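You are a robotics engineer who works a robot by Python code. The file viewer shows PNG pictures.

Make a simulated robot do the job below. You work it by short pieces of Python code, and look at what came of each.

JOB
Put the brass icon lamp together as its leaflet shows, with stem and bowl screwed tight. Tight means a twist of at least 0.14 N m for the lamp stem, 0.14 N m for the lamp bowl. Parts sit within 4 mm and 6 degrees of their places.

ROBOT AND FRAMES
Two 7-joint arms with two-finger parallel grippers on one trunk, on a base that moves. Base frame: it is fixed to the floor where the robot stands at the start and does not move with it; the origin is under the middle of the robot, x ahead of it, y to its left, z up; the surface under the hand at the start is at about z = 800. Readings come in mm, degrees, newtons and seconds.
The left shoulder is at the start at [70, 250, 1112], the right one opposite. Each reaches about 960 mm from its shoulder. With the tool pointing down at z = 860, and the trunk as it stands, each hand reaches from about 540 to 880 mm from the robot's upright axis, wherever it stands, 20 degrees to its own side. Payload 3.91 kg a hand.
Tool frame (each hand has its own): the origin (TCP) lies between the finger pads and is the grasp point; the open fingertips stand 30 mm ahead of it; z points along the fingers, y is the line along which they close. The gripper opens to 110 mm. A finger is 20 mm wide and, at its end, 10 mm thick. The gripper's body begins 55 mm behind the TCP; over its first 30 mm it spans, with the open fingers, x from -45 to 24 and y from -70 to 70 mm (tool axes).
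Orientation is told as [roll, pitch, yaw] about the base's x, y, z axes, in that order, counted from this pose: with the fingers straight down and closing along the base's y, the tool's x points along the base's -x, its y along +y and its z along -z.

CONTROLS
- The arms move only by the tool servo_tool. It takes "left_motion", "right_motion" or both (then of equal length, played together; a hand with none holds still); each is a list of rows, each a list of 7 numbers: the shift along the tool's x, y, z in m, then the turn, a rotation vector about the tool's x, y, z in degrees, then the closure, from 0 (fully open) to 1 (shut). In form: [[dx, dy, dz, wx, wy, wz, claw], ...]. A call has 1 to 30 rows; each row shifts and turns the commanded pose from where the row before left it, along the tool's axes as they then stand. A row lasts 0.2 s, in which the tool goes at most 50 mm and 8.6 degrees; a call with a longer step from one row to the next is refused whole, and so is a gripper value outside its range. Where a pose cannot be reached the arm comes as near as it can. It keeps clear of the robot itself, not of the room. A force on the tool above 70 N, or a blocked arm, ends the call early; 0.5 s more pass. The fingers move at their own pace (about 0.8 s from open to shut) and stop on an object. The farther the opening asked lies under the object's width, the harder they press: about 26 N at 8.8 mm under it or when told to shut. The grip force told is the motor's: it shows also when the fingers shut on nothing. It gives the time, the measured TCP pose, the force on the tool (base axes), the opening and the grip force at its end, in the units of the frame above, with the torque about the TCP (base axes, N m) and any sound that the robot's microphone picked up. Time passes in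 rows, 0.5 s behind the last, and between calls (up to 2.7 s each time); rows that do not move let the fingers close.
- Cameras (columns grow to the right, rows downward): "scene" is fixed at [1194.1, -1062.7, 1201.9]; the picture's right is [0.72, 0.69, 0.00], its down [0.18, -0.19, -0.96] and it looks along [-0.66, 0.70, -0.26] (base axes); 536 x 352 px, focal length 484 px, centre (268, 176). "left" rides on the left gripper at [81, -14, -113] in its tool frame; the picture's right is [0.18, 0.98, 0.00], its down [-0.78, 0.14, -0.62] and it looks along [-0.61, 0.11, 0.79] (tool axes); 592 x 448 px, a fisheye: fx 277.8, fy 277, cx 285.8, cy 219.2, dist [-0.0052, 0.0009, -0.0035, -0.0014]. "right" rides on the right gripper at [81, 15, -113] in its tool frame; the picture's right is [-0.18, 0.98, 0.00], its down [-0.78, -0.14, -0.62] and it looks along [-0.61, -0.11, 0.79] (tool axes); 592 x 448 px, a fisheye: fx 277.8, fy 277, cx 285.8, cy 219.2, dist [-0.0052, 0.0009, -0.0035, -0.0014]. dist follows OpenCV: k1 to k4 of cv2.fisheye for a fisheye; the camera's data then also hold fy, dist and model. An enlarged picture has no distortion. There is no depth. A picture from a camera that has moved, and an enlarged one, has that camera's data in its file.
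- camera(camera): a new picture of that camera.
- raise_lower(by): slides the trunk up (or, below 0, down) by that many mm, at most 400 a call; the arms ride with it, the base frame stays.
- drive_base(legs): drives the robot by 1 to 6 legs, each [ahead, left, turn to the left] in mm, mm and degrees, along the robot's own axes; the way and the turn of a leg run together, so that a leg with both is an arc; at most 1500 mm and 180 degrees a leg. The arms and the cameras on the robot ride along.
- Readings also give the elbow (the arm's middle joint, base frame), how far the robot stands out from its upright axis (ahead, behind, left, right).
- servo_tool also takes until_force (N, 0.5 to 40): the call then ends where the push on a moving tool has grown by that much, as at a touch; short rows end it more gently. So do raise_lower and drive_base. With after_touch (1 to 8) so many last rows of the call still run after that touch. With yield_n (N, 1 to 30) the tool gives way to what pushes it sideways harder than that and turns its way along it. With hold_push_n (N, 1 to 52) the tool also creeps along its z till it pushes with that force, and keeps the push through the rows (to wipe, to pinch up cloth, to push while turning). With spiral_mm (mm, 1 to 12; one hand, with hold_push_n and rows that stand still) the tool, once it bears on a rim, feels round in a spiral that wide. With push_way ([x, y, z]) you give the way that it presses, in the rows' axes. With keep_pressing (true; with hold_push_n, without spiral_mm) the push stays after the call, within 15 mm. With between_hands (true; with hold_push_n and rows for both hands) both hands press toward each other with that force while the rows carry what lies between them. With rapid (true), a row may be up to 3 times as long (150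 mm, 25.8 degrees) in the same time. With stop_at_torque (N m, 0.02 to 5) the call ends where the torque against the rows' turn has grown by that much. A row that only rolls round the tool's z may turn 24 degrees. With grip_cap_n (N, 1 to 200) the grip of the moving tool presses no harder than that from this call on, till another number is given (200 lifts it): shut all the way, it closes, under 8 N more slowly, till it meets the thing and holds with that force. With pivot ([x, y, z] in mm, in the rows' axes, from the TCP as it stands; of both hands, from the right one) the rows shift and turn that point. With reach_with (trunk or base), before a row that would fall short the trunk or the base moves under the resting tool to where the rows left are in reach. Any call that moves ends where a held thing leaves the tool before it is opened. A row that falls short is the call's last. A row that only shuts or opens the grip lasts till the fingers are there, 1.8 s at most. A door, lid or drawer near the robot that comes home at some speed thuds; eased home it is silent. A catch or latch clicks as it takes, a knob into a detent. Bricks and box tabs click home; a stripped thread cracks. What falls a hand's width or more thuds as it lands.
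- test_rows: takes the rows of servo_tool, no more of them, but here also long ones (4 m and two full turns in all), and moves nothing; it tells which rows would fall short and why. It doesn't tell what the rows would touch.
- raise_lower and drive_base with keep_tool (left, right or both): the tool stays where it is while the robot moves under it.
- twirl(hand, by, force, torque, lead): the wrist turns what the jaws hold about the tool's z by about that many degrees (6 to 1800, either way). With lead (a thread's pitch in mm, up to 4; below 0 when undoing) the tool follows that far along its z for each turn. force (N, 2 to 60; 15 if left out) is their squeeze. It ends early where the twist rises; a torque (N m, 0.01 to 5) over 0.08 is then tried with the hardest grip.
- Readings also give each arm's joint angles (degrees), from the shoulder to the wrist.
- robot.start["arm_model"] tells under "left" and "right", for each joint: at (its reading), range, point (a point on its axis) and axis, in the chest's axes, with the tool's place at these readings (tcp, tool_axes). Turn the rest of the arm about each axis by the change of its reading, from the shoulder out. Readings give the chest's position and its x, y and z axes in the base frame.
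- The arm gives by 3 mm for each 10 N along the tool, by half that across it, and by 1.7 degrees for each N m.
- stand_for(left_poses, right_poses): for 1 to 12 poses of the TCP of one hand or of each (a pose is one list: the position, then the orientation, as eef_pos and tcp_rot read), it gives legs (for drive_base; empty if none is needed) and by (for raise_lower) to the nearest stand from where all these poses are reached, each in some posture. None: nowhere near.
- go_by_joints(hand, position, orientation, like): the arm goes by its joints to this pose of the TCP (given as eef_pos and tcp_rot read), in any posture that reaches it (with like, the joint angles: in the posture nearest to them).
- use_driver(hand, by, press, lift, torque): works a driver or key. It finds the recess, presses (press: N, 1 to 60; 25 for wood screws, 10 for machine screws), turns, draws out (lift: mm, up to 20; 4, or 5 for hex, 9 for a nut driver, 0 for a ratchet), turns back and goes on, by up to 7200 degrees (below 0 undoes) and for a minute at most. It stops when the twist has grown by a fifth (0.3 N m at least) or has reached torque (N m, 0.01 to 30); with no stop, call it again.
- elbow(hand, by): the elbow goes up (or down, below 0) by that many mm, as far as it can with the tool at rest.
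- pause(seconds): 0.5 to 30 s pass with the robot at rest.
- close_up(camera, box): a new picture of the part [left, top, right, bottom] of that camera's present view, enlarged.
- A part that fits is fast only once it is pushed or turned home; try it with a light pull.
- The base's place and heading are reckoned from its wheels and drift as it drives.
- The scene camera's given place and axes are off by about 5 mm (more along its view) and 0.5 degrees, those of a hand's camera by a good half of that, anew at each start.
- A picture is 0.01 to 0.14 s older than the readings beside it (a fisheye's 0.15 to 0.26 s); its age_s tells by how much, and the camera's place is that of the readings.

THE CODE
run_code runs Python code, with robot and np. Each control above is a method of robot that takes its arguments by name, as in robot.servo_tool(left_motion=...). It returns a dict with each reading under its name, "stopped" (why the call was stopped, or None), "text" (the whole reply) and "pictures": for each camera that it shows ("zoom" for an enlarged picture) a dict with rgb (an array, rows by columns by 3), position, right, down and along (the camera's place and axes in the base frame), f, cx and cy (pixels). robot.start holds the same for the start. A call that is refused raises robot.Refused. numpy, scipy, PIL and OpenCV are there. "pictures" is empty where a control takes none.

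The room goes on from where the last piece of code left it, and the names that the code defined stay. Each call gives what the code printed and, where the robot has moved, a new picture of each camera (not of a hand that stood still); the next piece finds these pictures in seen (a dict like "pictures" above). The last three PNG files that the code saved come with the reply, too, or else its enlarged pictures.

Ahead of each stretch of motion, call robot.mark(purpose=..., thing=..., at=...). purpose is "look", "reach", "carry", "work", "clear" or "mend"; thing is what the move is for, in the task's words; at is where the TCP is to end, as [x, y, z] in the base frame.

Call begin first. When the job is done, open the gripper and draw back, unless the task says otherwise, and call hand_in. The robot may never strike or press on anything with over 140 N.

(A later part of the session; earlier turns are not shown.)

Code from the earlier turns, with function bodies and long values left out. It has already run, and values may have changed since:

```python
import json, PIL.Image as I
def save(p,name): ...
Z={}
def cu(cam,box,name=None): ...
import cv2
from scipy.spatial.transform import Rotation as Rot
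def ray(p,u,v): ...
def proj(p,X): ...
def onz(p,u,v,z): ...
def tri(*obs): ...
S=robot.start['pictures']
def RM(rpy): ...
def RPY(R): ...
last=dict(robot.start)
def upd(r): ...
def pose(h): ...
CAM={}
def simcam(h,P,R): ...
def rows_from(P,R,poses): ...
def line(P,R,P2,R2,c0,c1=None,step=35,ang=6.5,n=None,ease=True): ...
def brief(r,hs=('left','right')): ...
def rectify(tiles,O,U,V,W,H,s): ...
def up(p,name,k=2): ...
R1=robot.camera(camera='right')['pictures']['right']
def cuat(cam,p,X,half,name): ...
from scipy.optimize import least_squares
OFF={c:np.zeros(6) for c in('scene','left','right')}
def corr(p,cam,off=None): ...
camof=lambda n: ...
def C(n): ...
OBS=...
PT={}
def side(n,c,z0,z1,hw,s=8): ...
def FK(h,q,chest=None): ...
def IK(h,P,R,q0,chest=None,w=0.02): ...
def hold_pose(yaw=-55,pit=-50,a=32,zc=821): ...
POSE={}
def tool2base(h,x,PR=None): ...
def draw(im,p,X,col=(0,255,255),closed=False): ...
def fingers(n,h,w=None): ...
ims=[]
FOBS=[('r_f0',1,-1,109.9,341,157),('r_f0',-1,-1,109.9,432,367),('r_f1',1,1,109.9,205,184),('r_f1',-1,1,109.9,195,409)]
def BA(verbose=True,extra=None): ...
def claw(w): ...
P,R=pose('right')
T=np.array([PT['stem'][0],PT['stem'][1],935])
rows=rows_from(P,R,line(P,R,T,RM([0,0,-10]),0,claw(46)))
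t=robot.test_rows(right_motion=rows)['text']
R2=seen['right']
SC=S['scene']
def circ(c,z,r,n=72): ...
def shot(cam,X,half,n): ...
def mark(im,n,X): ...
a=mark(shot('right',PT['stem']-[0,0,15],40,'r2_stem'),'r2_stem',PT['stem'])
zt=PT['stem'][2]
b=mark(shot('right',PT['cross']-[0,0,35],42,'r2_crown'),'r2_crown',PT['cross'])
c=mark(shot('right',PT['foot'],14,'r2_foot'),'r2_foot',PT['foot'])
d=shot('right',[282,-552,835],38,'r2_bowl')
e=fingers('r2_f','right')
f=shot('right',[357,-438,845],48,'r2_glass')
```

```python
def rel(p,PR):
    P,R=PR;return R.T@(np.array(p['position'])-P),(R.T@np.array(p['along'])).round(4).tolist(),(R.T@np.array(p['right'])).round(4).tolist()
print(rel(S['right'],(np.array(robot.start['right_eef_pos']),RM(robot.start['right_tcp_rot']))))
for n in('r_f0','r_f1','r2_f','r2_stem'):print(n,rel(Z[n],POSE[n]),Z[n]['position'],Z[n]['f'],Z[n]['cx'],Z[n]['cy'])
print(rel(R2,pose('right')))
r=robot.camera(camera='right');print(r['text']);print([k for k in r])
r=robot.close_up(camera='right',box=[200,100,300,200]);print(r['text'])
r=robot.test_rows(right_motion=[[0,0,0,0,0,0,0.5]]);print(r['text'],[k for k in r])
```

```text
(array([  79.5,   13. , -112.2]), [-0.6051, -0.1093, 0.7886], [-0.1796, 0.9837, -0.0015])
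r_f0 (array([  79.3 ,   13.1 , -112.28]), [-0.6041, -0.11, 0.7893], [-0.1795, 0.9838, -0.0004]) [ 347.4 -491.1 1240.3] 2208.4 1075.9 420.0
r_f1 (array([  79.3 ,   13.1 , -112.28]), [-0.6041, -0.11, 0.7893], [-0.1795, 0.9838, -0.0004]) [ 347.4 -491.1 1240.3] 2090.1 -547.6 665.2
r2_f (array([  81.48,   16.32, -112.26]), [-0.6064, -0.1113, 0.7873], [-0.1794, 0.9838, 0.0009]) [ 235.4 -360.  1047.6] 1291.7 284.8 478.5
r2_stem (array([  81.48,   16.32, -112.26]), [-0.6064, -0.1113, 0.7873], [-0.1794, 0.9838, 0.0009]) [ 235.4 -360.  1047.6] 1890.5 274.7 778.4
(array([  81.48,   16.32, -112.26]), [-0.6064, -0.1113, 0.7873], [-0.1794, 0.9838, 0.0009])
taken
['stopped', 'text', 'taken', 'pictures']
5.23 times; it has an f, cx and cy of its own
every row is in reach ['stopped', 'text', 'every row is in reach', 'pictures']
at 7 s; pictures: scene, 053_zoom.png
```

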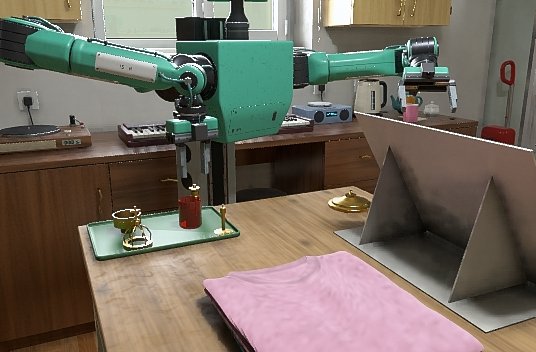

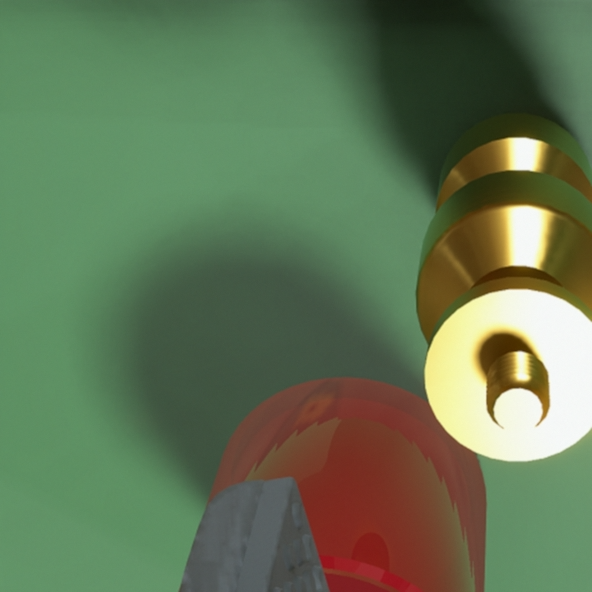

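```python
OBS+=[('r2_stem','stem',291,411),('r2_crown','cross',246,426),('r2_foot','foot',251,314)]
FOBS+=[('r2_f',1,-1,46.2,96,287),('r2_f',-1,-1,46.2,134,408),('r2_f',1,1,46.2,480,226),('s2_f',-1,-1,46.2,232.3,214),('s2_f',-1,1,46.2,340.5,194.5),('s2_f',1,1,46.2,316.5,185.5)]
st=lambda h:(np.array(robot.start[h+'_eef_pos']),RM(robot.start[h+'_tcp_rot']))
for n in('r_tray','r_leaf'):POSE[n]=st('right')
for n in('l_leaf','l_start'):POSE[n]=st('left')
for n in('r_stem','r_bowl','r_glass','r_wick','r_crown','r_foot'):POSE[n]=POSE['r_f0']
POSE['l_tray']=(np.array([638.1,108.8,1060.5]),RM([0,-50,-54.4]))
NOM={'left':np.array([81,-14.3,-113.]),'right':np.array([81,14.7,-113.])}
for n in('l_start','l_tray'):print(rel(Z[n],POSE[n]))
key=lambda n:tuple(np.round(POSE[n][0],1)) if n not in('r_tray','r_leaf') else key('r_f0')
ERR={}
def tpose(n,err=None):
    e=(ERR if err is None else err).get(key(n),np.zeros(6));P,R=POSE[n]
    return P+e[:3],Rot.from_rotvec(np.radians(e[3:])).as_matrix()@R
def C(n,off=None,err=None):
    h=camof(n);o=(OFF if off is None else off)[h]
    if h=='scene':return corr(Z[n],h,o)
    P,R=tpose(n,err);p=dict(Z[n]);p['position']=P+R@NOM[h]
    for k in('right','down','along'):p[k]=R@CAM[h][k]
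    return corr(p,h,o)
def dev(n):
    P,R=POSE[n];return np.array(Z[n]['position'])-(P+R@NOM[camof(n)])
def BA(k=0.0,sig=1.0,verbose=True,keep=True):
    names=sorted({o[1] for o in OBS});kn={key(o[0]):o[0] for o in OBS+FOBS if o[0][0]!='s'};keys=list(kn)
    x0=np.concatenate([OFF[c] for c in OFF]+[PT[n] if n in PT else tri(*[(C(o[0]),o[2],o[3]) for o in OBS if o[1]==n])[0] for n in names]+[np.zeros(6*len(keys)),[9.8,0.4,29.7]])
    b=18+3*len(names)
    def f(x,raw=False):
        off={c:x[6*i:6*i+6] for i,c in enumerate(OFF)};pt={n:x[18+3*i:21+3*i] for i,n in enumerate(names)}
        err={q:x[b+6*i:b+6*i+6] for i,q in enumerate(keys)}
        cs={n:C(n,off,err) for n in {o[0] for o in OBS+FOBS}}
        res=[];rw=[]
        for im,n,u,v in OBS:
            o,d=ray(cs[im],u,v);e=np.cross(pt[n]-o,d);D=np.linalg.norm(pt[n]-o)
            res+=list(e/np.hypot(0.2,D*1.2/Z[im]['f']));rw.append((im,n,round(float(np.linalg.norm(e)),2)))
        for im,sx,sy,w,u,v in FOBS:
            o,d=ray(cs[im],u,v);X=tool2base(None,[sx*x[-3],sy*(w/2+x[-2]),x[-1]],tpose(im,err));e=np.cross(X-o,d)
            res+=list(e/0.25);rw.append((im,round(float(np.linalg.norm(e)),2)))
        res+=list((x[-3:]-[9.8,0.4,29.7])/[0.4,0.4,0.5])
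        for q in keys:res+=list((err[q][:3]-k*dev(kn[q]))/sig)+list(err[q][3:]/0.12)
        for c in off:
            kk=1 if c=='scene' else 0.6
            res+=list(off[c][:3]/(kk*np.array([3,3,6])))+list(off[c][3:]/(kk*0.35))
        return (off,pt,rw,err) if raw else np.array(res)
    s=least_squares(f,x0);off,pt,rw,err=f(s.x,True)
    if keep:OFF.update(off);PT.update(pt);ERR.update(err)
    print('k',k,'cost',round(s.cost,2))
    if verbose:
        print(off,s.x[-3:]);print(pt);print([r for r in rw if r[-1]>0.5])
        for q in keys:print(kn[q],err[q],'dev',dev(kn[q]))
for k in(1,0):
    BA(k,0.7)
    P,R=tpose('r2_f');print('stem in tool',R.T@(PT['stem']-P))
```

```text
(array([  82.27,  -15.05, -112.78]), [-0.6053, 0.1091, 0.7885], [0.1804, 0.9836, 0.0024])
(array([  80.4 ,  -15.96, -111.53]), [-0.605, 0.11, 0.7887], [0.1771, 0.9842, -0.0013])
k 1 cost 15.78
{'scene': array([-1.16,  0.56, -0.42, -0.01, -0.01,  0.05]), 'left': array([ 1.1 ,  0.68,  1.01, -0.11,  0.1 ,  0.16]), 'right': array([-2.07, -1.95, -1.07,  0.33,  0.1 , -0.16])} [ 9.57  0.74 29.52]
{'bc': array([ 612.43, -243.79,  802.03]), 'bt': array([ 628.26, -207.37, 1064.43]), 'cross': array([ 369.53, -583.  ,  889.06]), 'foot': array([536.95, -67.94, 842.79]), 'stem': array([ 311.67, -389.06,  882.28]), 'wick': array([ 442.4 , -415.01,  868.5 ])}
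[('l_tray', 'foot', 1.11), ('l_tray', 'stem', 0.85), ('l_tray', 'wick', 0.88), ('l_tray', 'cross', 1.01), ('r_foot', 'foot', 0.9), ('l_start', 'foot', 3.24), ('s_leaf', 'bc', 0.51), ('r_leaf', 'bc', 0.77)]
l_tray [-0.5  -2.01 -0.74  0.04 -0.01  0.01] dev [-0.47 -2.19 -0.49]
r_f1 [ 0.71 -1.06 -0.62  0.12  0.1   0.04] dev [ 1.7  -1.6  -0.73]
l_leaf [-0.9  -0.65 -0.15  0.02 -0.04 -0.01] dev [-1.27 -0.74 -0.22]
r2_f [ 0.48  0.9  -0.64 -0.06 -0.02  0.03] dev [-0.2   1.67 -0.75]
stem in tool [ 1.75  0.18 52.47]
k 0 cost 10.61
{'scene': array([-0.68, -0.11, -0.25, -0.04, -0.06,  0.14]), 'left': array([ 0.15,  0.17,  1.94, -0.04,  0.07,  0.11]), 'right': array([-1.76, -2.34, -0.73,  0.22,  0.  , -0.2 ])} [ 9.56  0.67 29.55]
{'bc': array([ 612.68, -244.21,  802.11]), 'bt': array([ 627.59, -206.82, 1064.26]), 'cross': array([ 369.15, -583.15,  889.85]), 'foot': array([536.83, -68.93, 842.72]), 'stem': array([ 311.47, -389.56,  882.96]), 'wick': array([ 442.04, -415.31,  868.9 ])}
[('l_tray', 'foot', 0.56), ('l_tray', 'stem', 0.9), ('l_tray', 'wick', 0.85), ('l_tray', 'cross', 1.08), ('r_foot', 'foot', 0.83), ('l_start', 'foot', 2.62), ('r_leaf', 'bc', 1.01)]
l_tray [ 0.01  0.04 -0.08  0.01 -0.01  0.03] dev [-0.47 -2.19 -0.49]
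r_f1 [-0.5  -0.35  0.18  0.02  0.02  0.05] dev [ 1.7  -1.6  -0.73]
l_leaf [ 0.14 -0.   -0.01  0.01 -0.01 -0.03] dev [-1.27 -0.74 -0.22]
r2_f [ 0.37  0.34 -0.09 -0.02  0.02  0.04] dev [-0.2   1.67 -0.75]
stem in tool [ 1.81  0.2  52.35]
at 7 s; pictures: none, as the robot has not moved
```

```python
def go(h,T,rpy,c0,c1=None,test=True,lin={},**kw):
    P,R=pose(h);R2_=RM(rpy) if np.ndim(rpy)==1 else rpy
    rows=rows_from(P,R,line(P,R,T,R2_,c0,c1,**lin))
    if test:
        t=robot.test_rows(**{h+'_motion':rows})['text']
        if 'every row' not in t: print(t);return None
    r=upd(robot.servo_tool(**{h+'_motion':rows},**kw));brief(r,(h,));return r
T=np.array([311.1,-389.9,862.5])
r=go('right',T,[0,0,-10],claw(46),lin=dict(n=6))
a=mark(shot('right',PT['stem']-[0,0,30],65,'r3_stem'),'r3_stem',PT['stem'])
zt=PT['stem'][2];a=fingers('r3_stem','right')
for dz,r_ in((0,3),(-9,12),(-78.5,13),(-33,14.25)):draw(a,C('r3_stem'),circ(PT['stem'],zt+dz,r_))
I.fromarray(a).resize((1184,1184),I.LANCZOS).save('a.png')
```

```text
t 8.4 stopped: None
right [308.5, -389.6, 862.7] [0.2, -0.2, -10.2] F [0.0, 0.3, 0.3] T [-0.03, 0.0, 0.04] w 46.2 g 0.0 q [17.0, 101.1, -35.6, 143.6, 81.4, -70.4, 60.3] elb [66.2, -645.0, 1177.6]
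chest [2.8, -0.6, 1112.2] base [-0.2, 4.6, 0.1]
r3_stem 301.9 501.8
at 8 s; pictures: scene, right, r3_stem.png, a.png
```

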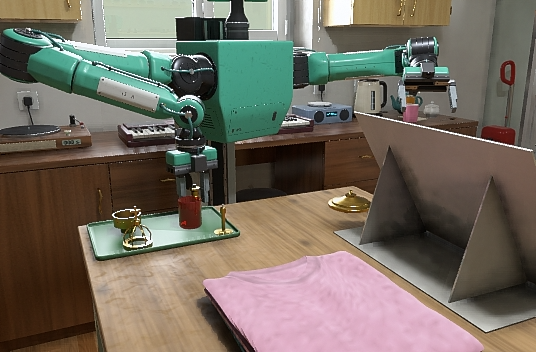

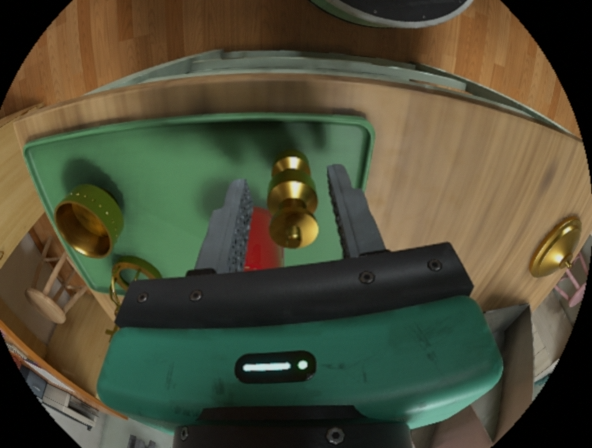

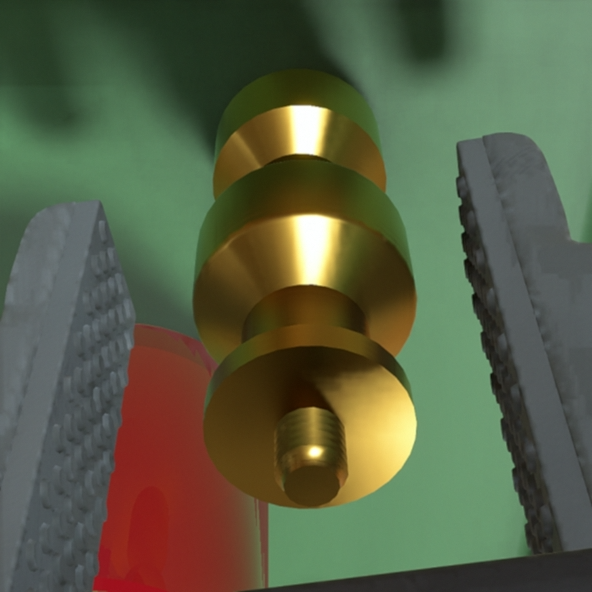

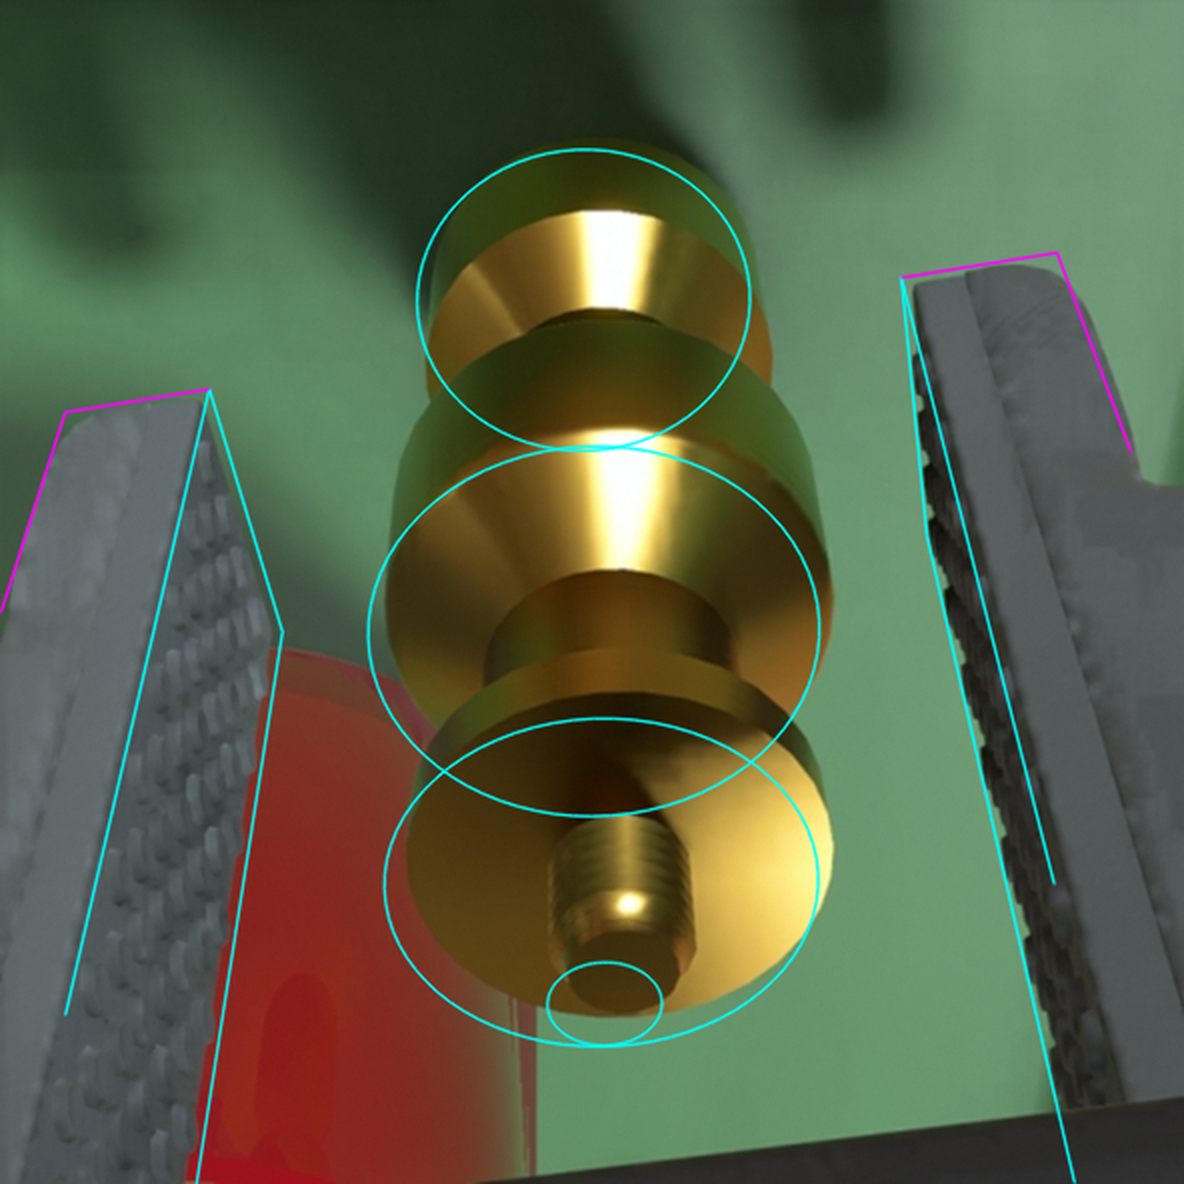

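```python
from scipy.ndimage import map_coordinates,gaussian_filter
def edges(n,p,X,win=8,thr=4):
    im=gaussian_filter(Z[n]['rgb'].astype(float),(1,1,0));uv=proj(p,X);t=np.gradient(uv,axis=0);t/=np.linalg.norm(t,axis=1)[:,None];nr=np.c_[t[:,1],-t[:,0]]
    s=np.arange(-win,win+.01,.25);out=[];H,W=im.shape[:2]
    for a,b in zip(uv,nr):
        q=a+s[:,None]*b
        if q.min()<1 or q[:,0].max()>W-2 or q[:,1].max()>H-2:continue
        v=np.stack([map_coordinates(im[...,c],[q[:,1],q[:,0]],order=1) for c in range(3)],1)
        g=np.linalg.norm(gaussian_filter(np.gradient(v,axis=0),(2,0)),axis=1)*4;i=g.argmax()
        if g[i]>thr and 0<i<len(s)-1:out.append(q[i])
    return np.array(out)
def onzs(p,uv,z):
    d=np.c_[(uv[:,0]-p['cx'])/p['f'],(uv[:,1]-p['cy'])/p['f'],np.ones(len(uv))]@np.array([p['right'],p['down'],p['along']]);o=np.array(p['position'])
    return o+d*((z-o[2])/d[:,2])[:,None]
def fitc(n,c,z,r,wins=(14,6,3),sel=None,p=None):
    p=p or C(n);x=np.array([c[0],c[1],r],float)
    for w in wins:
        X=circ(x,z,x[2],144)
        if sel is not None:X=X[sel(X-[x[0],x[1],z])]
        e=edges(n,p,X,w);Q=onzs(p,e,z)
        s=least_squares(lambda x:np.r_[np.hypot(Q[:,0]-x[0],Q[:,1]-x[1])-x[2]],x,loss='cauchy',f_scale=0.1);x=s.x
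    return x,len(e),round(float(np.median(abs(s.fun))),3)
def totool(n,X):
    P,R=tpose(n);return R.T@(np.array(X)-P)
OBS+=[('r3_stem','stem',311,486)]
FOBS+=[('r3_stem',1,-1,46.2,101,200.5),('r3_stem',-1,-1,46.2,135,319),('r3_stem',1,1,46.2,456.5,142)]
BA(0.3,0.7)
for n in('r_stem','r2_stem','r3_stem'):
    z=PT['stem'][2]-9;f=fitc(n,PT['stem'],z,12);print(n,f,totool(n,[*f[0][:2],z]))
z=PT['stem'][2]-78.5
for n in('r2_stem','r3_stem'):
    f=fitc(n,PT['stem'],z,13,sel=lambda d:d[:,0]<-3,wins=(8,4));print(n,f,totool(n,[*f[0][:2],z]))
print('knop in tool',totool('r3_stem',PT['stem']-[0,0,40]))
```

```text
k 0.3 cost 14.12
{'scene': array([-0.93,  0.38, -0.96, -0.02, -0.04,  0.1 ]), 'left': array([ 0.76,  0.32,  1.2 , -0.06,  0.09,  0.14]), 'right': array([-1.93, -2.15, -1.03,  0.29,  0.05, -0.16])} [ 9.61  0.73 29.53]
{'bc': array([ 612.49, -243.79,  801.85]), 'bt': array([ 627.86, -206.72, 1064.26]), 'cross': array([ 368.92, -583.03,  889.16]), 'foot': array([536.78, -67.99, 842.48]), 'stem': array([ 311.13, -389.07,  882.31]), 'wick': array([ 441.93, -414.95,  868.42])}
[('l_tray', 'foot', 0.78), ('l_tray', 'stem', 0.86), ('l_tray', 'wick', 0.8), ('l_tray', 'cross', 1.05), ('r_foot', 'foot', 0.83), ('l_start', 'foot', 2.86), ('r_leaf', 'bc', 0.98), ('r2_f', 0.52)]
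l_tray [-0.17 -0.55 -0.3   0.02 -0.01  0.01] dev [-0.47 -2.19 -0.49]
r_f1 [-0.19 -0.53 -0.15  0.05  0.05  0.05] dev [ 1.7  -1.6  -0.73]
l_leaf [-0.15 -0.14 -0.05  0.03 -0.02 -0.02] dev [-1.27 -0.74 -0.22]
r2_f [ 0.09  0.79 -0.57 -0.03  0.    0.04] dev [-0.2   1.67 -0.75]
r3_stem [ 0.51 -0.74  0.24  0.    0.   -0.  ] dev [ 0.47 -1.19 -0.67]
r_stem (array([ 311.13, -388.99,   12.06]), 143, 0.017) [115.06 114.98 254.95]
r2_stem (array([ 311.14, -389.11,   12.06]), 144, 0.013) [ 1.88  0.23 61.52]
r3_stem (array([ 311.16, -388.99,   11.81]), 140, 0.022) [ -1.91   1.75 -10.36]
r2_stem (array([ 310.86, -389.02,   13.08]), 47, 0.024) [  2.18   0.57 131.02]
r3_stem (array([ 311.65, -389.11,   12.94]), 54, 0.023) [-2.17  1.47 59.14]
knop in tool [-1.79  1.55 20.64]
at 8 s; pictures: none, as the robot has not moved
```

```python
shot('scene',tool2base('right',[0,0,-5]),45,'s3_f')
def toolview(n,h='right',z0=-60,z1=40,hw=50,s=6):
    p=C(n);P,R=tpose(n);d=np.array([*(P[:2]-p['position'][:2]),0]);d/=np.linalg.norm(d);U=np.array([d[1],-d[0],0]);V=R[:,2]
    return rectify([p],P-U*hw+V*z0,U,V,int(2*hw*s),int((z1-z0)*s),s)
a=toolview('s2_f');b=toolview('s3_f')
I.fromarray(np.hstack([a,b])).save('a.png')
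def match(a,b,box,m=25):
    x0,y0,x1,y1=box;g=lambda i:cv2.Laplacian(cv2.GaussianBlur(i.astype(np.float32),(0,0),2),-1)
    res=cv2.matchTemplate(g(b)[y0-m:y1+m,x0-m:x1+m],g(a)[y0:y1,x0:x1],cv2.TM_CCOEFF_NORMED);j,i=np.unravel_index(res.argmax(),res.shape);return i-m,j-m,res.max()
print(match(a,b,(70,125,180,200)),match(a,b,(400,90,490,160)))
```

```text
(np.int64(-1), np.int64(15), np.float32(0.69033855)) (np.int64(-1), np.int64(1), np.float32(0.5924559))
at 8 s; pictures: s3_f.png, a.png
```

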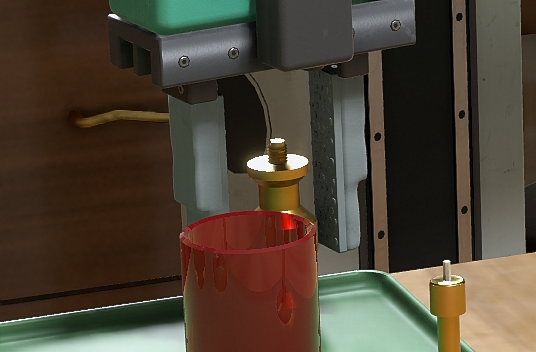

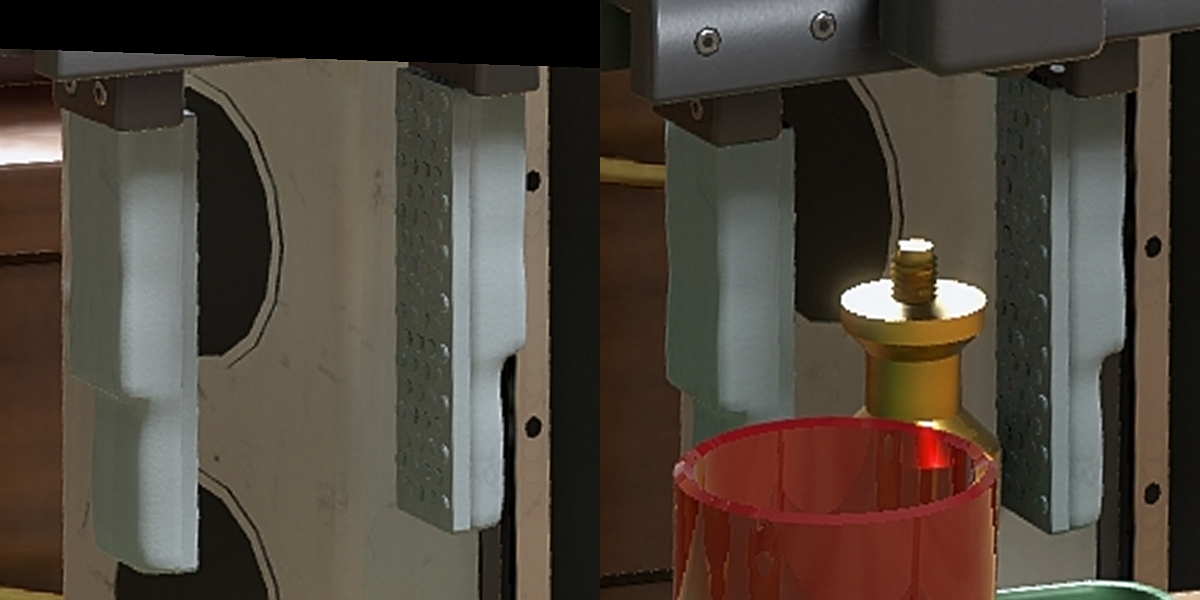

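```python
FOBS+=[('s3_f',-1,1,46.2,340,253.3)]
r=upd(robot.servo_tool(right_motion=[[-0.0011,0.0007,0,0,0,0,claw(40)],[-0.0011,0.0007,0,0,0,0,claw(34)]]));brief(r,('right',))
shot('right',PT['stem']-[0,0,30],65,'r4_stem');n='r4_stem'
z=PT['stem'][2]-9;f=fitc(n,PT['stem'],z,12,wins=(20,8,3));print(n,f,totool(n,[*f[0][:2],z]),dev(n))
```

```text
t 9.1 stopped: None
right [312.0, -389.4, 861.9] [0.3, -0.1, -10.2] F [-0.3, 0.7, 0.3] T [0.0, 0.02, -0.01] w 34.2 g 0.0 q [17.0, 99.9, -34.8, 143.2, 81.6, -71.6, 60.4] elb [70.7, -644.7, 1173.1]
chest [2.9, -0.7, 1112.2] base [-0.2, 4.6, 0.1]
r4_stem (array([ 312.75, -389.37,   11.94]), 134, 0.027) [ -0.75   0.22 -11.4 ] [1.22 0.34 0.07]
at 9 s; pictures: scene, right, r4_stem.png
```

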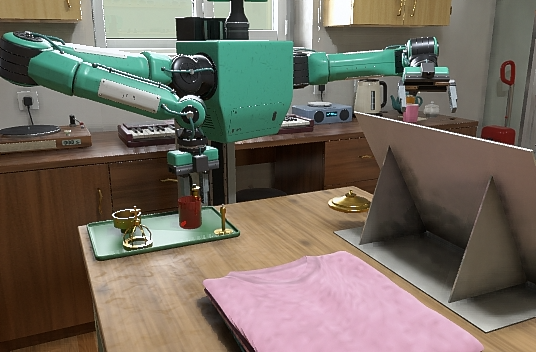

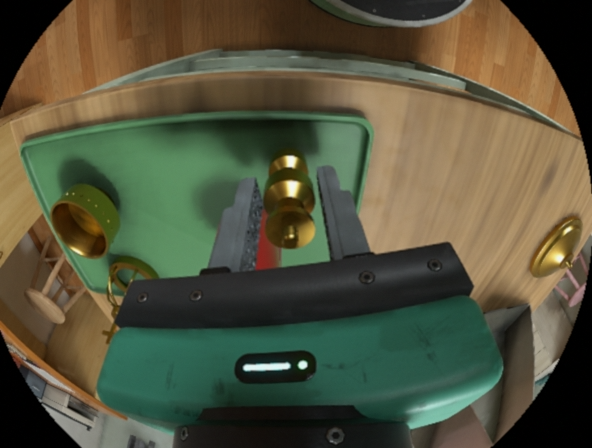

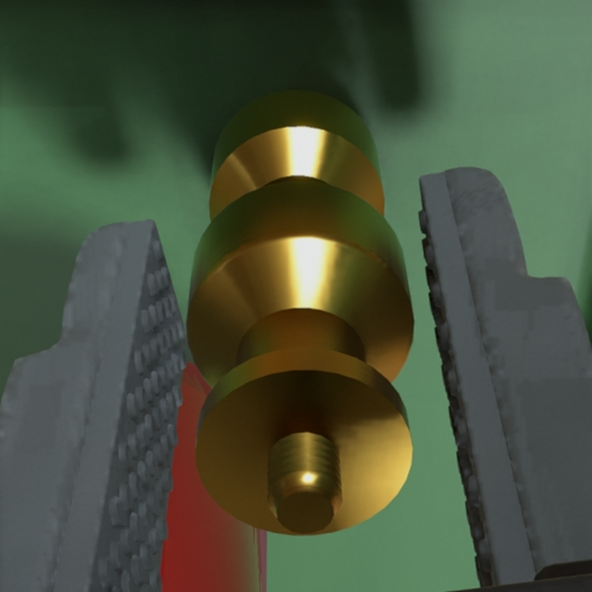

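```python
r=upd(robot.servo_tool(right_motion=[[-0.0005,0.0001,0,0,0,0,claw(34)],[0,0,0,0,0,0,1]]));brief(r,('right',))
shot('right',PT['stem']-[0,0,30],65,'r5_stem');n='r5_stem'
z=PT['stem'][2]-9;f=fitc(n,PT['stem'],z,12,wins=(20,8,3));print(n,f,totool(n,[*f[0][:2],z]),dev(n))
def path(P,R,way,R2,c0,c1=None,blend=45,step=38,ang=7,rot=(0.08,0.92),cl=(0.1,0.8),n=None):
    W=[np.array(P,float)]+[np.array(w,float) for w in way];pts=[W[0]]
    for i in range(1,len(W)-1):
        a,b,c=W[i-1:i+2];la,lc=np.linalg.norm(b-a),np.linalg.norm(c-b)
        bl=blend[i-1] if np.ndim(blend) else blend
        p0=b+(a-b)/la*min(bl,la*0.6 if i==1 else la*0.5);p2=b+(c-b)/lc*min(bl,lc*0.6 if i==len(W)-2 else lc*0.5)
        for t in np.linspace(0,1,20):pts.append((1-t)**2*p0+2*t*(1-t)*b+t*t*p2)
    pts.append(W[-1]);pts=np.array(pts);s=np.r_[0,np.cumsum(np.linalg.norm(np.diff(pts,axis=0),axis=1))];L=s[-1]
    w=Rot.from_matrix(R.T@R2).as_rotvec();c1=c0 if c1 is None else c1
    n=n or min(30,int(np.ceil(1.35*max(L/step,np.degrees(np.linalg.norm(w))/ang/(rot[1]-rot[0])))))
    out=[]
    for i in range(1,n+1):
        t=i/n;t=0.3*t+0.7*(3*t*t-2*t**3)
        u=np.clip((t-rot[0])/(rot[1]-rot[0]),0,1);v=np.clip((t-cl[0])/(cl[1]-cl[0]),0,1)
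        out.append((np.array([np.interp(t*L,s,pts[:,k]) for k in range(3)]),R@Rot.from_rotvec(w*u).as_matrix(),c0+(c1-c0)*v))
    return out
P,R=pose('right');ft=PT['foot']
pp=path(P,R,[[P[0],P[1],945],[ft[0],ft[1],945]],RM([0,0,35]),1,step=30)
rows=rows_from(P,R,pp);print(len(rows),robot.test_rows(right_motion=rows)['text'])
q=last['right_joint angles']
for p,r_,c in pp:
    q,e=IK('right',p,r_,q);print(p.round(),q.round(),round(e,1),FK('right',q)[2][3].round())
```

```text
t 9.8 stopped: None
right [312.0, -389.3, 862.0] [0.2, 0.1, -10.2] F [-0.9, 0.5, -0.3] T [-0.01, 0.0, 0.0] w 28.2 g 26.5 q [17.0, 99.8, -34.7, 143.1, 81.7, -71.8, 60.3] elb [68.7, -646.8, 1171.2]
chest [2.7, -0.7, 1112.2] base [-0.2, 4.6, 0.1]
r5_stem (array([ 311.5 , -389.04,   11.92]), 136, 0.03) [  0.56   0.2  -11.31] [0.99 0.21 0.01]
21 every row is in reach
[ 312. -389.  871.] [ 17. 100. -34. 143.  83. -73.  59.] 0.0 [  68. -644. 1174.]
[ 312. -389.  883.] [ 19. 101. -33. 143.  86. -73.  59.] 0.0 [  64. -643. 1181.]
[ 312. -389.  899.] [ 20. 102. -31. 143.  89. -74.  58.] 0.0 [  59. -641. 1190.]
[ 313. -387.  918.] [ 22. 103. -29. 143.  92. -77.  55.] 0.0 [  56. -641. 1193.]
[ 320. -378.  936.] [ 22.  98. -23. 143.  94. -83.  55.] 0.0 [  67. -645. 1167.]
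[ 333. -359.  945.] [ 29.  86. -22. 142.  93. -97.  57.] 0.0 [ 104. -647. 1089.]
[ 348. -338.  945.] [  35.   75.  -26.  141.   91. -106.   58.] 0.0 [ 148. -633. 1034.]
[ 364. -315.  945.] [  41.   67.  -30.  140.   89. -111.   59.] 0.0 [ 190. -614. 1000.]
[ 380. -292.  945.] [  45.   60.  -34.  138.   87. -115.   59.] 0.0 [ 227. -591.  979.]
[ 397. -268.  945.] [  51.   56.  -40.  136.   86. -115.   59.] 0.0 [ 259. -575.  979.]
[ 414. -244.  945.] [  56.   52.  -46.  133.   85. -115.   57.] 0.0 [ 288. -556.  980.]
[ 431. -220.  945.] [  59.   48.  -49.  130.   84. -115.   56.] 0.0 [ 315. -536.  980.]
[ 447. -196.  945.] [  61.   44.  -52.  127.   83. -115.   53.] 0.0 [ 337. -515.  981.]
[ 463. -174.  945.] [  63.   40.  -55.  123.   82. -115.   51.] 0.0 [ 357. -494.  981.]
[ 478. -152.  945.] [  65.   36.  -56.  120.   80. -115.   48.] 0.0 [ 374. -473.  982.]
[ 492. -132.  945.] [  66.   33.  -58.  117.   79. -115.   45.] 0.0 [ 388. -454.  983.]
[ 504. -114.  945.] [  67.   30.  -59.  114.   78. -115.   43.] 0.0 [ 399. -436.  985.]
[515. -99. 945.] [  68.   28.  -60.  111.   77. -114.   40.] 0.0 [ 408. -421.  987.]
[525. -85. 945.] [  69.   26.  -60.  108.   77. -114.   40.] 0.0 [ 415. -408.  989.]
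[532. -75. 945.] [  69.   24.  -61.  106.   76. -114.   39.] 0.0 [ 420. -397.  990.]
[537. -68. 945.] [  70.   23.  -61.  105.   76. -114.   39.] 0.0 [ 424. -390.  991.]
at 10 s; pictures: scene, right, r5_stem.png
```

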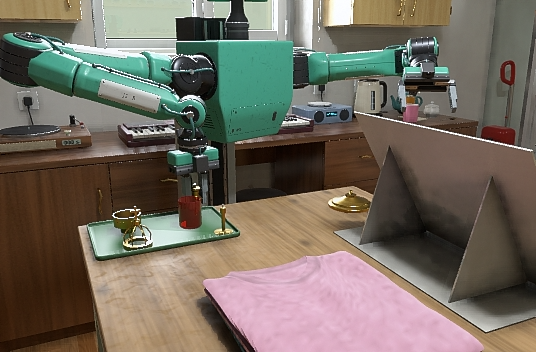

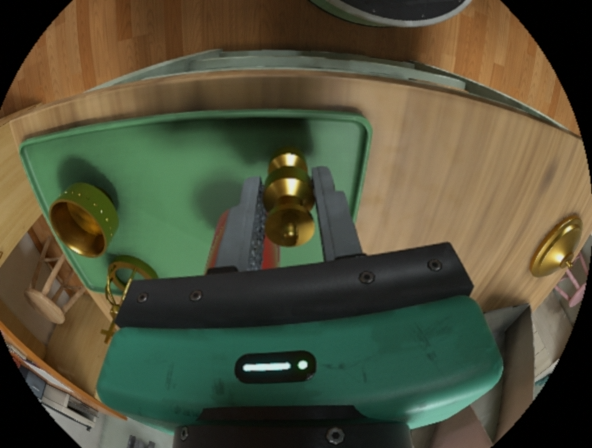

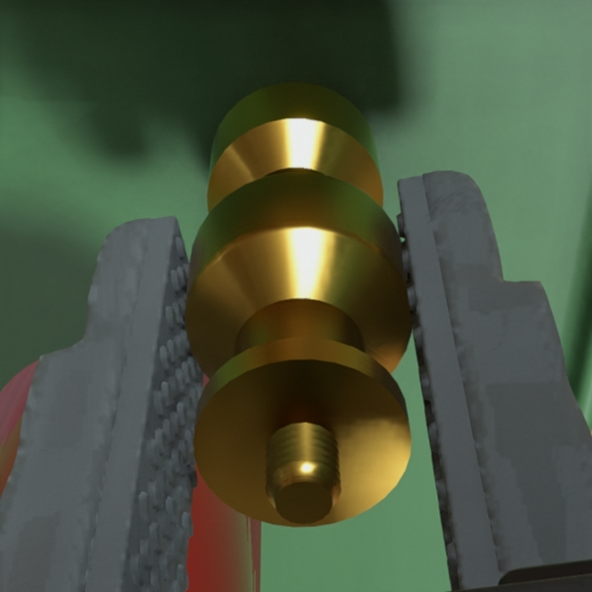

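```python
robot.mark(purpose='carry',thing='lamp stem',at=[float(ft[0]),float(ft[1]),900])
r=upd(robot.servo_tool(right_motion=rows));brief(r)
```

```text
t 14.6 stopped: None
left [638.1, 109.6, 1061.3] [0.0, -50.0, -54.4] F [0.1, 0.0, -0.7] T [0.02, -0.01, -0.01] w 110.1 g 0.1 q [96.0, 48.5, -86.6, 108.2, -90.1, 46.5, -172.0] elb [347.4, 536.6, 1143.6]
right [538.0, -68.9, 944.0] [-0.1, 0.1, 35.0] F [0.5, 0.5, -2.2] T [-0.02, 0.0, 0.0] w 28.2 g 25.9 q [83.4, 27.6, -78.0, 105.4, 86.5, -100.1, 41.9] elb [435.2, -416.0, 1076.5]
chest [4.6, 1.0, 1110.9] base [-0.2, 4.6, 0.1]
at 15 s; pictures: scene, right
```

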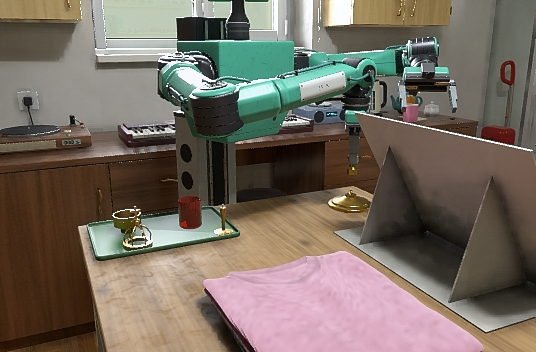

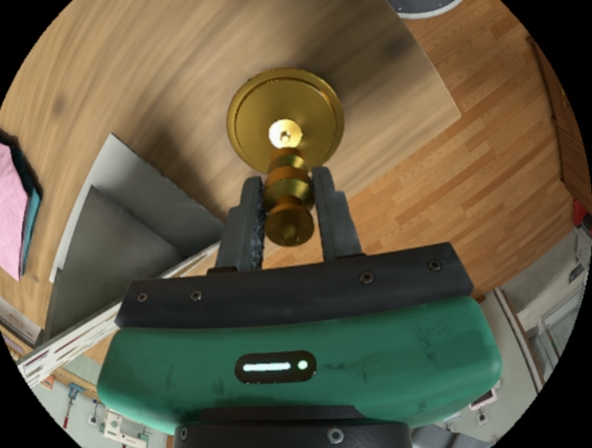

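```python
PH,RH=hold_pose(a=31,zc=817);P,R=pose('left')
T=PH+[0,0,12]
pp=path(P,R,[T-RH[:,2]*85,T],RH,0,claw(44),step=28)
rows=rows_from(P,R,pp);t=robot.test_rows(left_motion=rows)['text'];print(PH,len(rows),t)
if 'every row' in t:
    robot.mark(purpose='reach',thing='lamp foot',at=[float(v) for v in PH])
    r=upd(robot.servo_tool(left_motion=rows));brief(r)
    shot('scene',ft+[0,0,15],45,'s6')
```

```text
[509.5  -29.04 843.94] 16 every row is in reach
t 19.2 stopped: None
left [509.4, -26.3, 856.5] [0.0, -50.0, -55.7] F [0.5, 0.3, 0.5] T [0.0, -0.01, 0.0] w 43.7 g 0.1 q [73.3, 34.8, -93.6, 122.3, -143.6, 46.9, -132.2] elb [391.7, 458.8, 1009.4]
right [538.0, -69.4, 943.9] [0.0, 0.1, 34.8] F [0.8, -0.5, -3.3] T [0.01, -0.03, -0.03] w 28.2 g 26.4 q [83.6, 27.6, -77.9, 105.3, 86.7, -100.3, 41.9] elb [431.9, -416.0, 1072.6]
chest [4.2, 0.1, 1109.2] base [-0.2, 4.6, 0.1]
at 19 s; pictures: scene, left, s6.png
```

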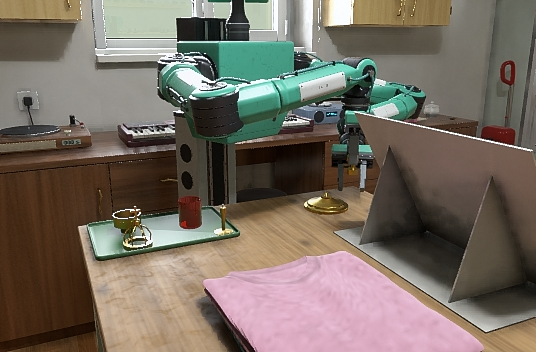

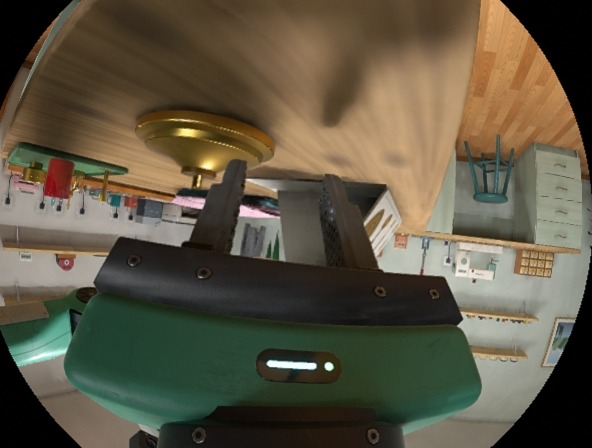

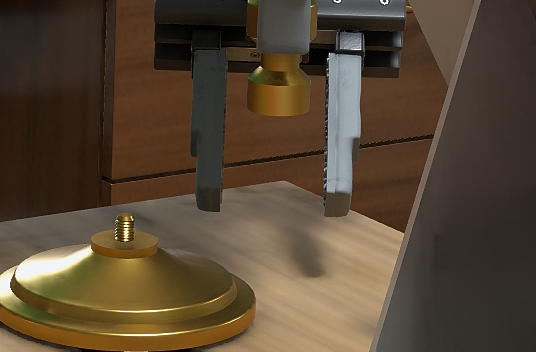

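```python
print(r['text'])
R6=robot.camera(camera='right')['pictures']['right'];save(R6,'a.png')
g=onz(C('s6'),124.5,215.5,PT['foot'][2]);print(g)
a=mark(shot('right',g,30,'r6_foot'),'r6_foot',g);b=mark(shot('left',g,40,'l6_foot'),'l6_foot',g)
shot('left',tool2base('left',[0,0,25]),60,'l6_f');c=fingers('l6_f','left')
I.fromarray(np.hstack([a,b,c])).save('b.png')
shot('scene',ft+[-25,-15,10],45,'s6b')
```

```text
time_s: 19.2
left_eef_pos: [509.4, -26.3, 856.5]
left_tcp_rot: [0.0, -50.0, -55.7]
left_contact_force: [0.5, 0.3, 0.5]
left_wrist_torque: [0.0, -0.01, 0.0]
left_gripper_width: 43.7
left_grip_force: 0.1
left_joint angles: [73.3, 34.8, -93.6, 122.3, -143.6, 46.9, -132.2]
left_elbow: [391.7, 458.8, 1009.4]
right_eef_pos: [538.0, -69.4, 943.9]
right_tcp_rot: [0.0, 0.1, 34.8]
right_contact_force: [0.8, -0.5, -3.3]
right_wrist_torque: [0.01, -0.03, -0.03]
right_gripper_width: 28.2
right_grip_force: 26.4
right_joint angles: [83.6, 27.6, -77.9, 105.3, 86.7, -100.3, 41.9]
right_elbow: [431.9, -416.0, 1072.6]
left joints allow a turn about the tool's z of: [80.0, -270.0]
trunk travel left (down, up): [-547.0, 393.0]
robot x, y, heading: [-0.2, 4.6, 0.1]
stands out: [590.0, 290.0, 531.0, 490.0]
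chest position: [4.2, 0.1, 1109.2]
chest axes: [[1.0, 0.0, -0.0042], [0.0, 1.0, -0.0001], [0.0042, 0.0001, 1.0]]
[ 499.07 -120.48  842.48]
r6_foot 325.2 384.3
l6_foot 298.2 293.7
at 19 s; pictures: l6_f.png, b.png, s6b.png
```

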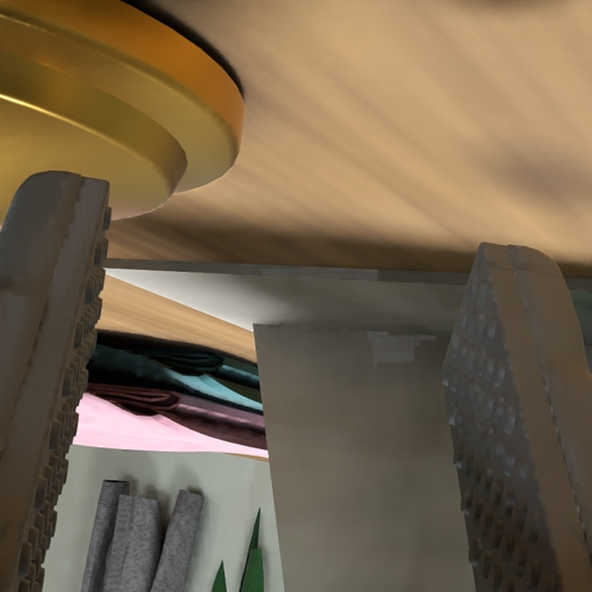

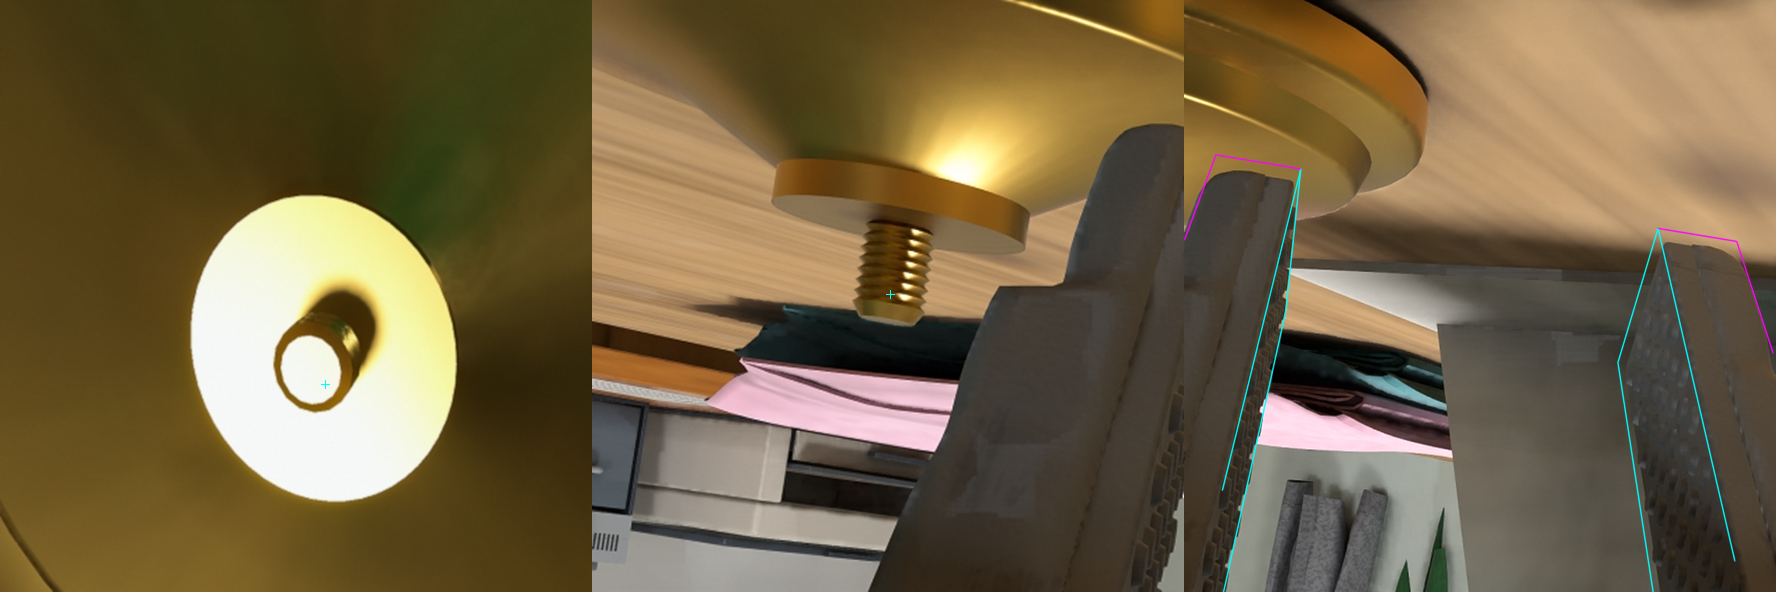

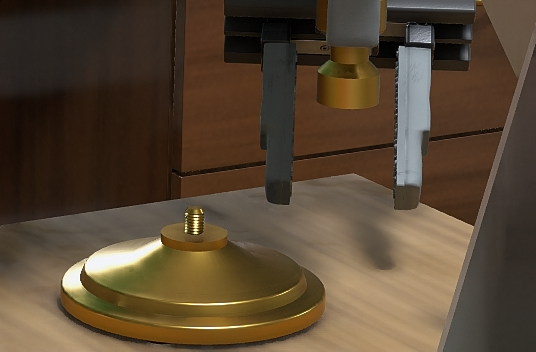

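```python
OBS[:]=[o for o in OBS if o[0]!='l_start']
OBS+=[('s6','foot2',124.5,215.5),('r6_foot','foot2',310,368),('l6_foot','foot2',297,320)]
POSE['s6']=POSE['l6_f']
FOBS+=[('l6_f',1,-1,43.7,109,181),('l6_f',1,1,43.7,481,242),('l6_f',-1,1,43.7,443,370),('s6',1,-1,43.7,219.5,211.5),('s6',1,1,43.7,324.5,216.5)]
BA(0.3,0.8)
print('in right tool',totool('r6_foot',PT['foot2']),'in left tool',totool('l6_foot',PT['foot2']))
ft=PT['foot2']
Pr,Rr=tpose('r6_foot');Pl,Rl=tpose('l6_foot')
PT0=PT['foot'].copy()
def hold_pose(yaw=-55,pit=-50,a=32,zc=821):
    R=RM([0,pit,yaw]);d=np.array([np.cos(np.radians(yaw)),np.sin(np.radians(yaw)),0])
    c=np.array([ft[0],ft[1],zc])-a*d
    return c-R@np.array([10,0,30]),R
PH,RH=hold_pose(yaw=-60,a=31,zc=ft[2]-25.5)
lr=rows_from(Pl,Rl,line(Pl,Rl,PH+[0,0,9],RH,claw(44),n=6))
rr=rows_from(Pr,Rr,line(Pr,Rr,[ft[0],ft[1],ft[2]+58.5+36],RM([0,0,35]),1,n=6))
print(PH,robot.test_rows(left_motion=lr,right_motion=rr)['text'])
print(IK('left',PH,RH,last['left_joint angles']))
```

```text
k 0.3 cost 14.23
{'scene': array([-1.48,  0.19,  0.79, -0.01, -0.03,  0.08]), 'left': array([ 0.67, -0.57,  1.68,  0.  ,  0.06,  0.09]), 'right': array([-1.93, -2.05, -1.08,  0.3 ,  0.05, -0.17])} [ 9.58  0.75 29.43]
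{'bc': array([ 611.16, -243.84,  802.17]), 'bt': array([ 627.2 , -207.01, 1064.55]), 'cross': array([ 368.7 , -582.8 ,  889.57]), 'foot': array([536.43, -68.2 , 843.05]), 'foot2': array([ 499.51, -121.89,  843.85]), 'stem': array([ 310.94, -389.06,  882.71]), 'wick': array([ 441.58, -414.88,  868.85])}
[('l_tray', 'stem', 0.66), ('l_tray', 'wick', 0.94), ('l_tray', 'cross', 1.26), ('r_foot', 'foot', 0.82), ('s_leaf', 'bc', 0.77)]
l_tray [-0.18 -0.68 -0.1  -0.02  0.01  0.02] dev [-0.47 -2.19 -0.49]
r_f1 [-0.36 -0.44 -0.21  0.06  0.06  0.06] dev [ 1.7  -1.6  -0.73]
l_leaf [-0.36 -0.1  -0.1   0.02 -0.    0.01] dev [-1.27 -0.74 -0.22]
r2_f [-0.06  0.81 -0.3  -0.02  0.    0.03] dev [-0.2   1.67 -0.75]
r3_stem [ 0.69 -0.92  0.05 -0.01  0.01 -0.  ] dev [ 0.47 -1.19 -0.67]
r6_foot [ 1.15  0.45  0.53 -0.   -0.03  0.01] dev [1.54 1.64 1.36]
l6_f [-0.07 -0.11 -0.42  0.02  0.   -0.02] dev [ 0.63 -1.06 -0.39]
in right tool [ 62.62 -20.8  100.67] in left tool [-37.82 -61.89  64.04]
[475.73 -80.71 845.3 ] every row is in reach
(array([  71.19,   26.87,  -94.44,  120.73, -146.48,   49.29, -130.95]), np.float64(0.0010939939278418755))
at 19 s; pictures: scene
```

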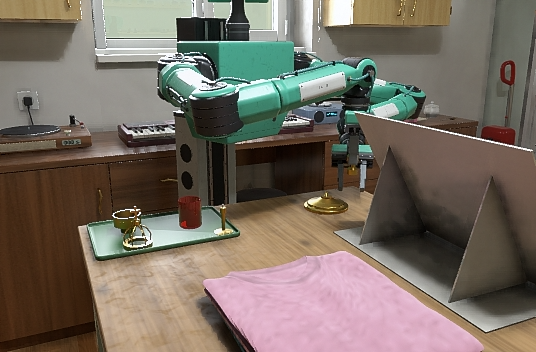

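```python
robot.mark(purpose='reach',thing='lamp foot',at=[float(v) for v in PH])
r=upd(robot.servo_tool(left_motion=lr,right_motion=rr));brief(r)
a=mark(shot('scene',ft+[0,0,12],45,'s7'),'s7',ft);I.fromarray(a).resize((1072,704),I.LANCZOS).save('a.png')
```

```text
t 20.9 stopped: None
left [474.4, -82.2, 855.0] [-0.2, -50.1, -59.4] F [0.5, 1.2, 0.4] T [0.02, 0.0, 0.04] w 43.7 g 0.0 q [71.4, 26.9, -93.7, 121.9, -146.6, 50.7, -130.0] elb [415.5, 413.5, 993.5]
right [497.3, -121.1, 940.0] [0.1, 0.1, 35.0] F [0.3, -0.3, -1.3] T [0.01, -0.02, -0.02] w 28.2 g 26.2 q [82.0, 36.8, -77.4, 115.9, 87.4, -99.8, 43.2] elb [396.9, -472.9, 1068.0]
chest [4.4, -0.6, 1111.1] base [-0.2, 4.6, 0.1]
s7 272.5 201.8
at 21 s; pictures: scene, right, left, s7.png, a.png
```

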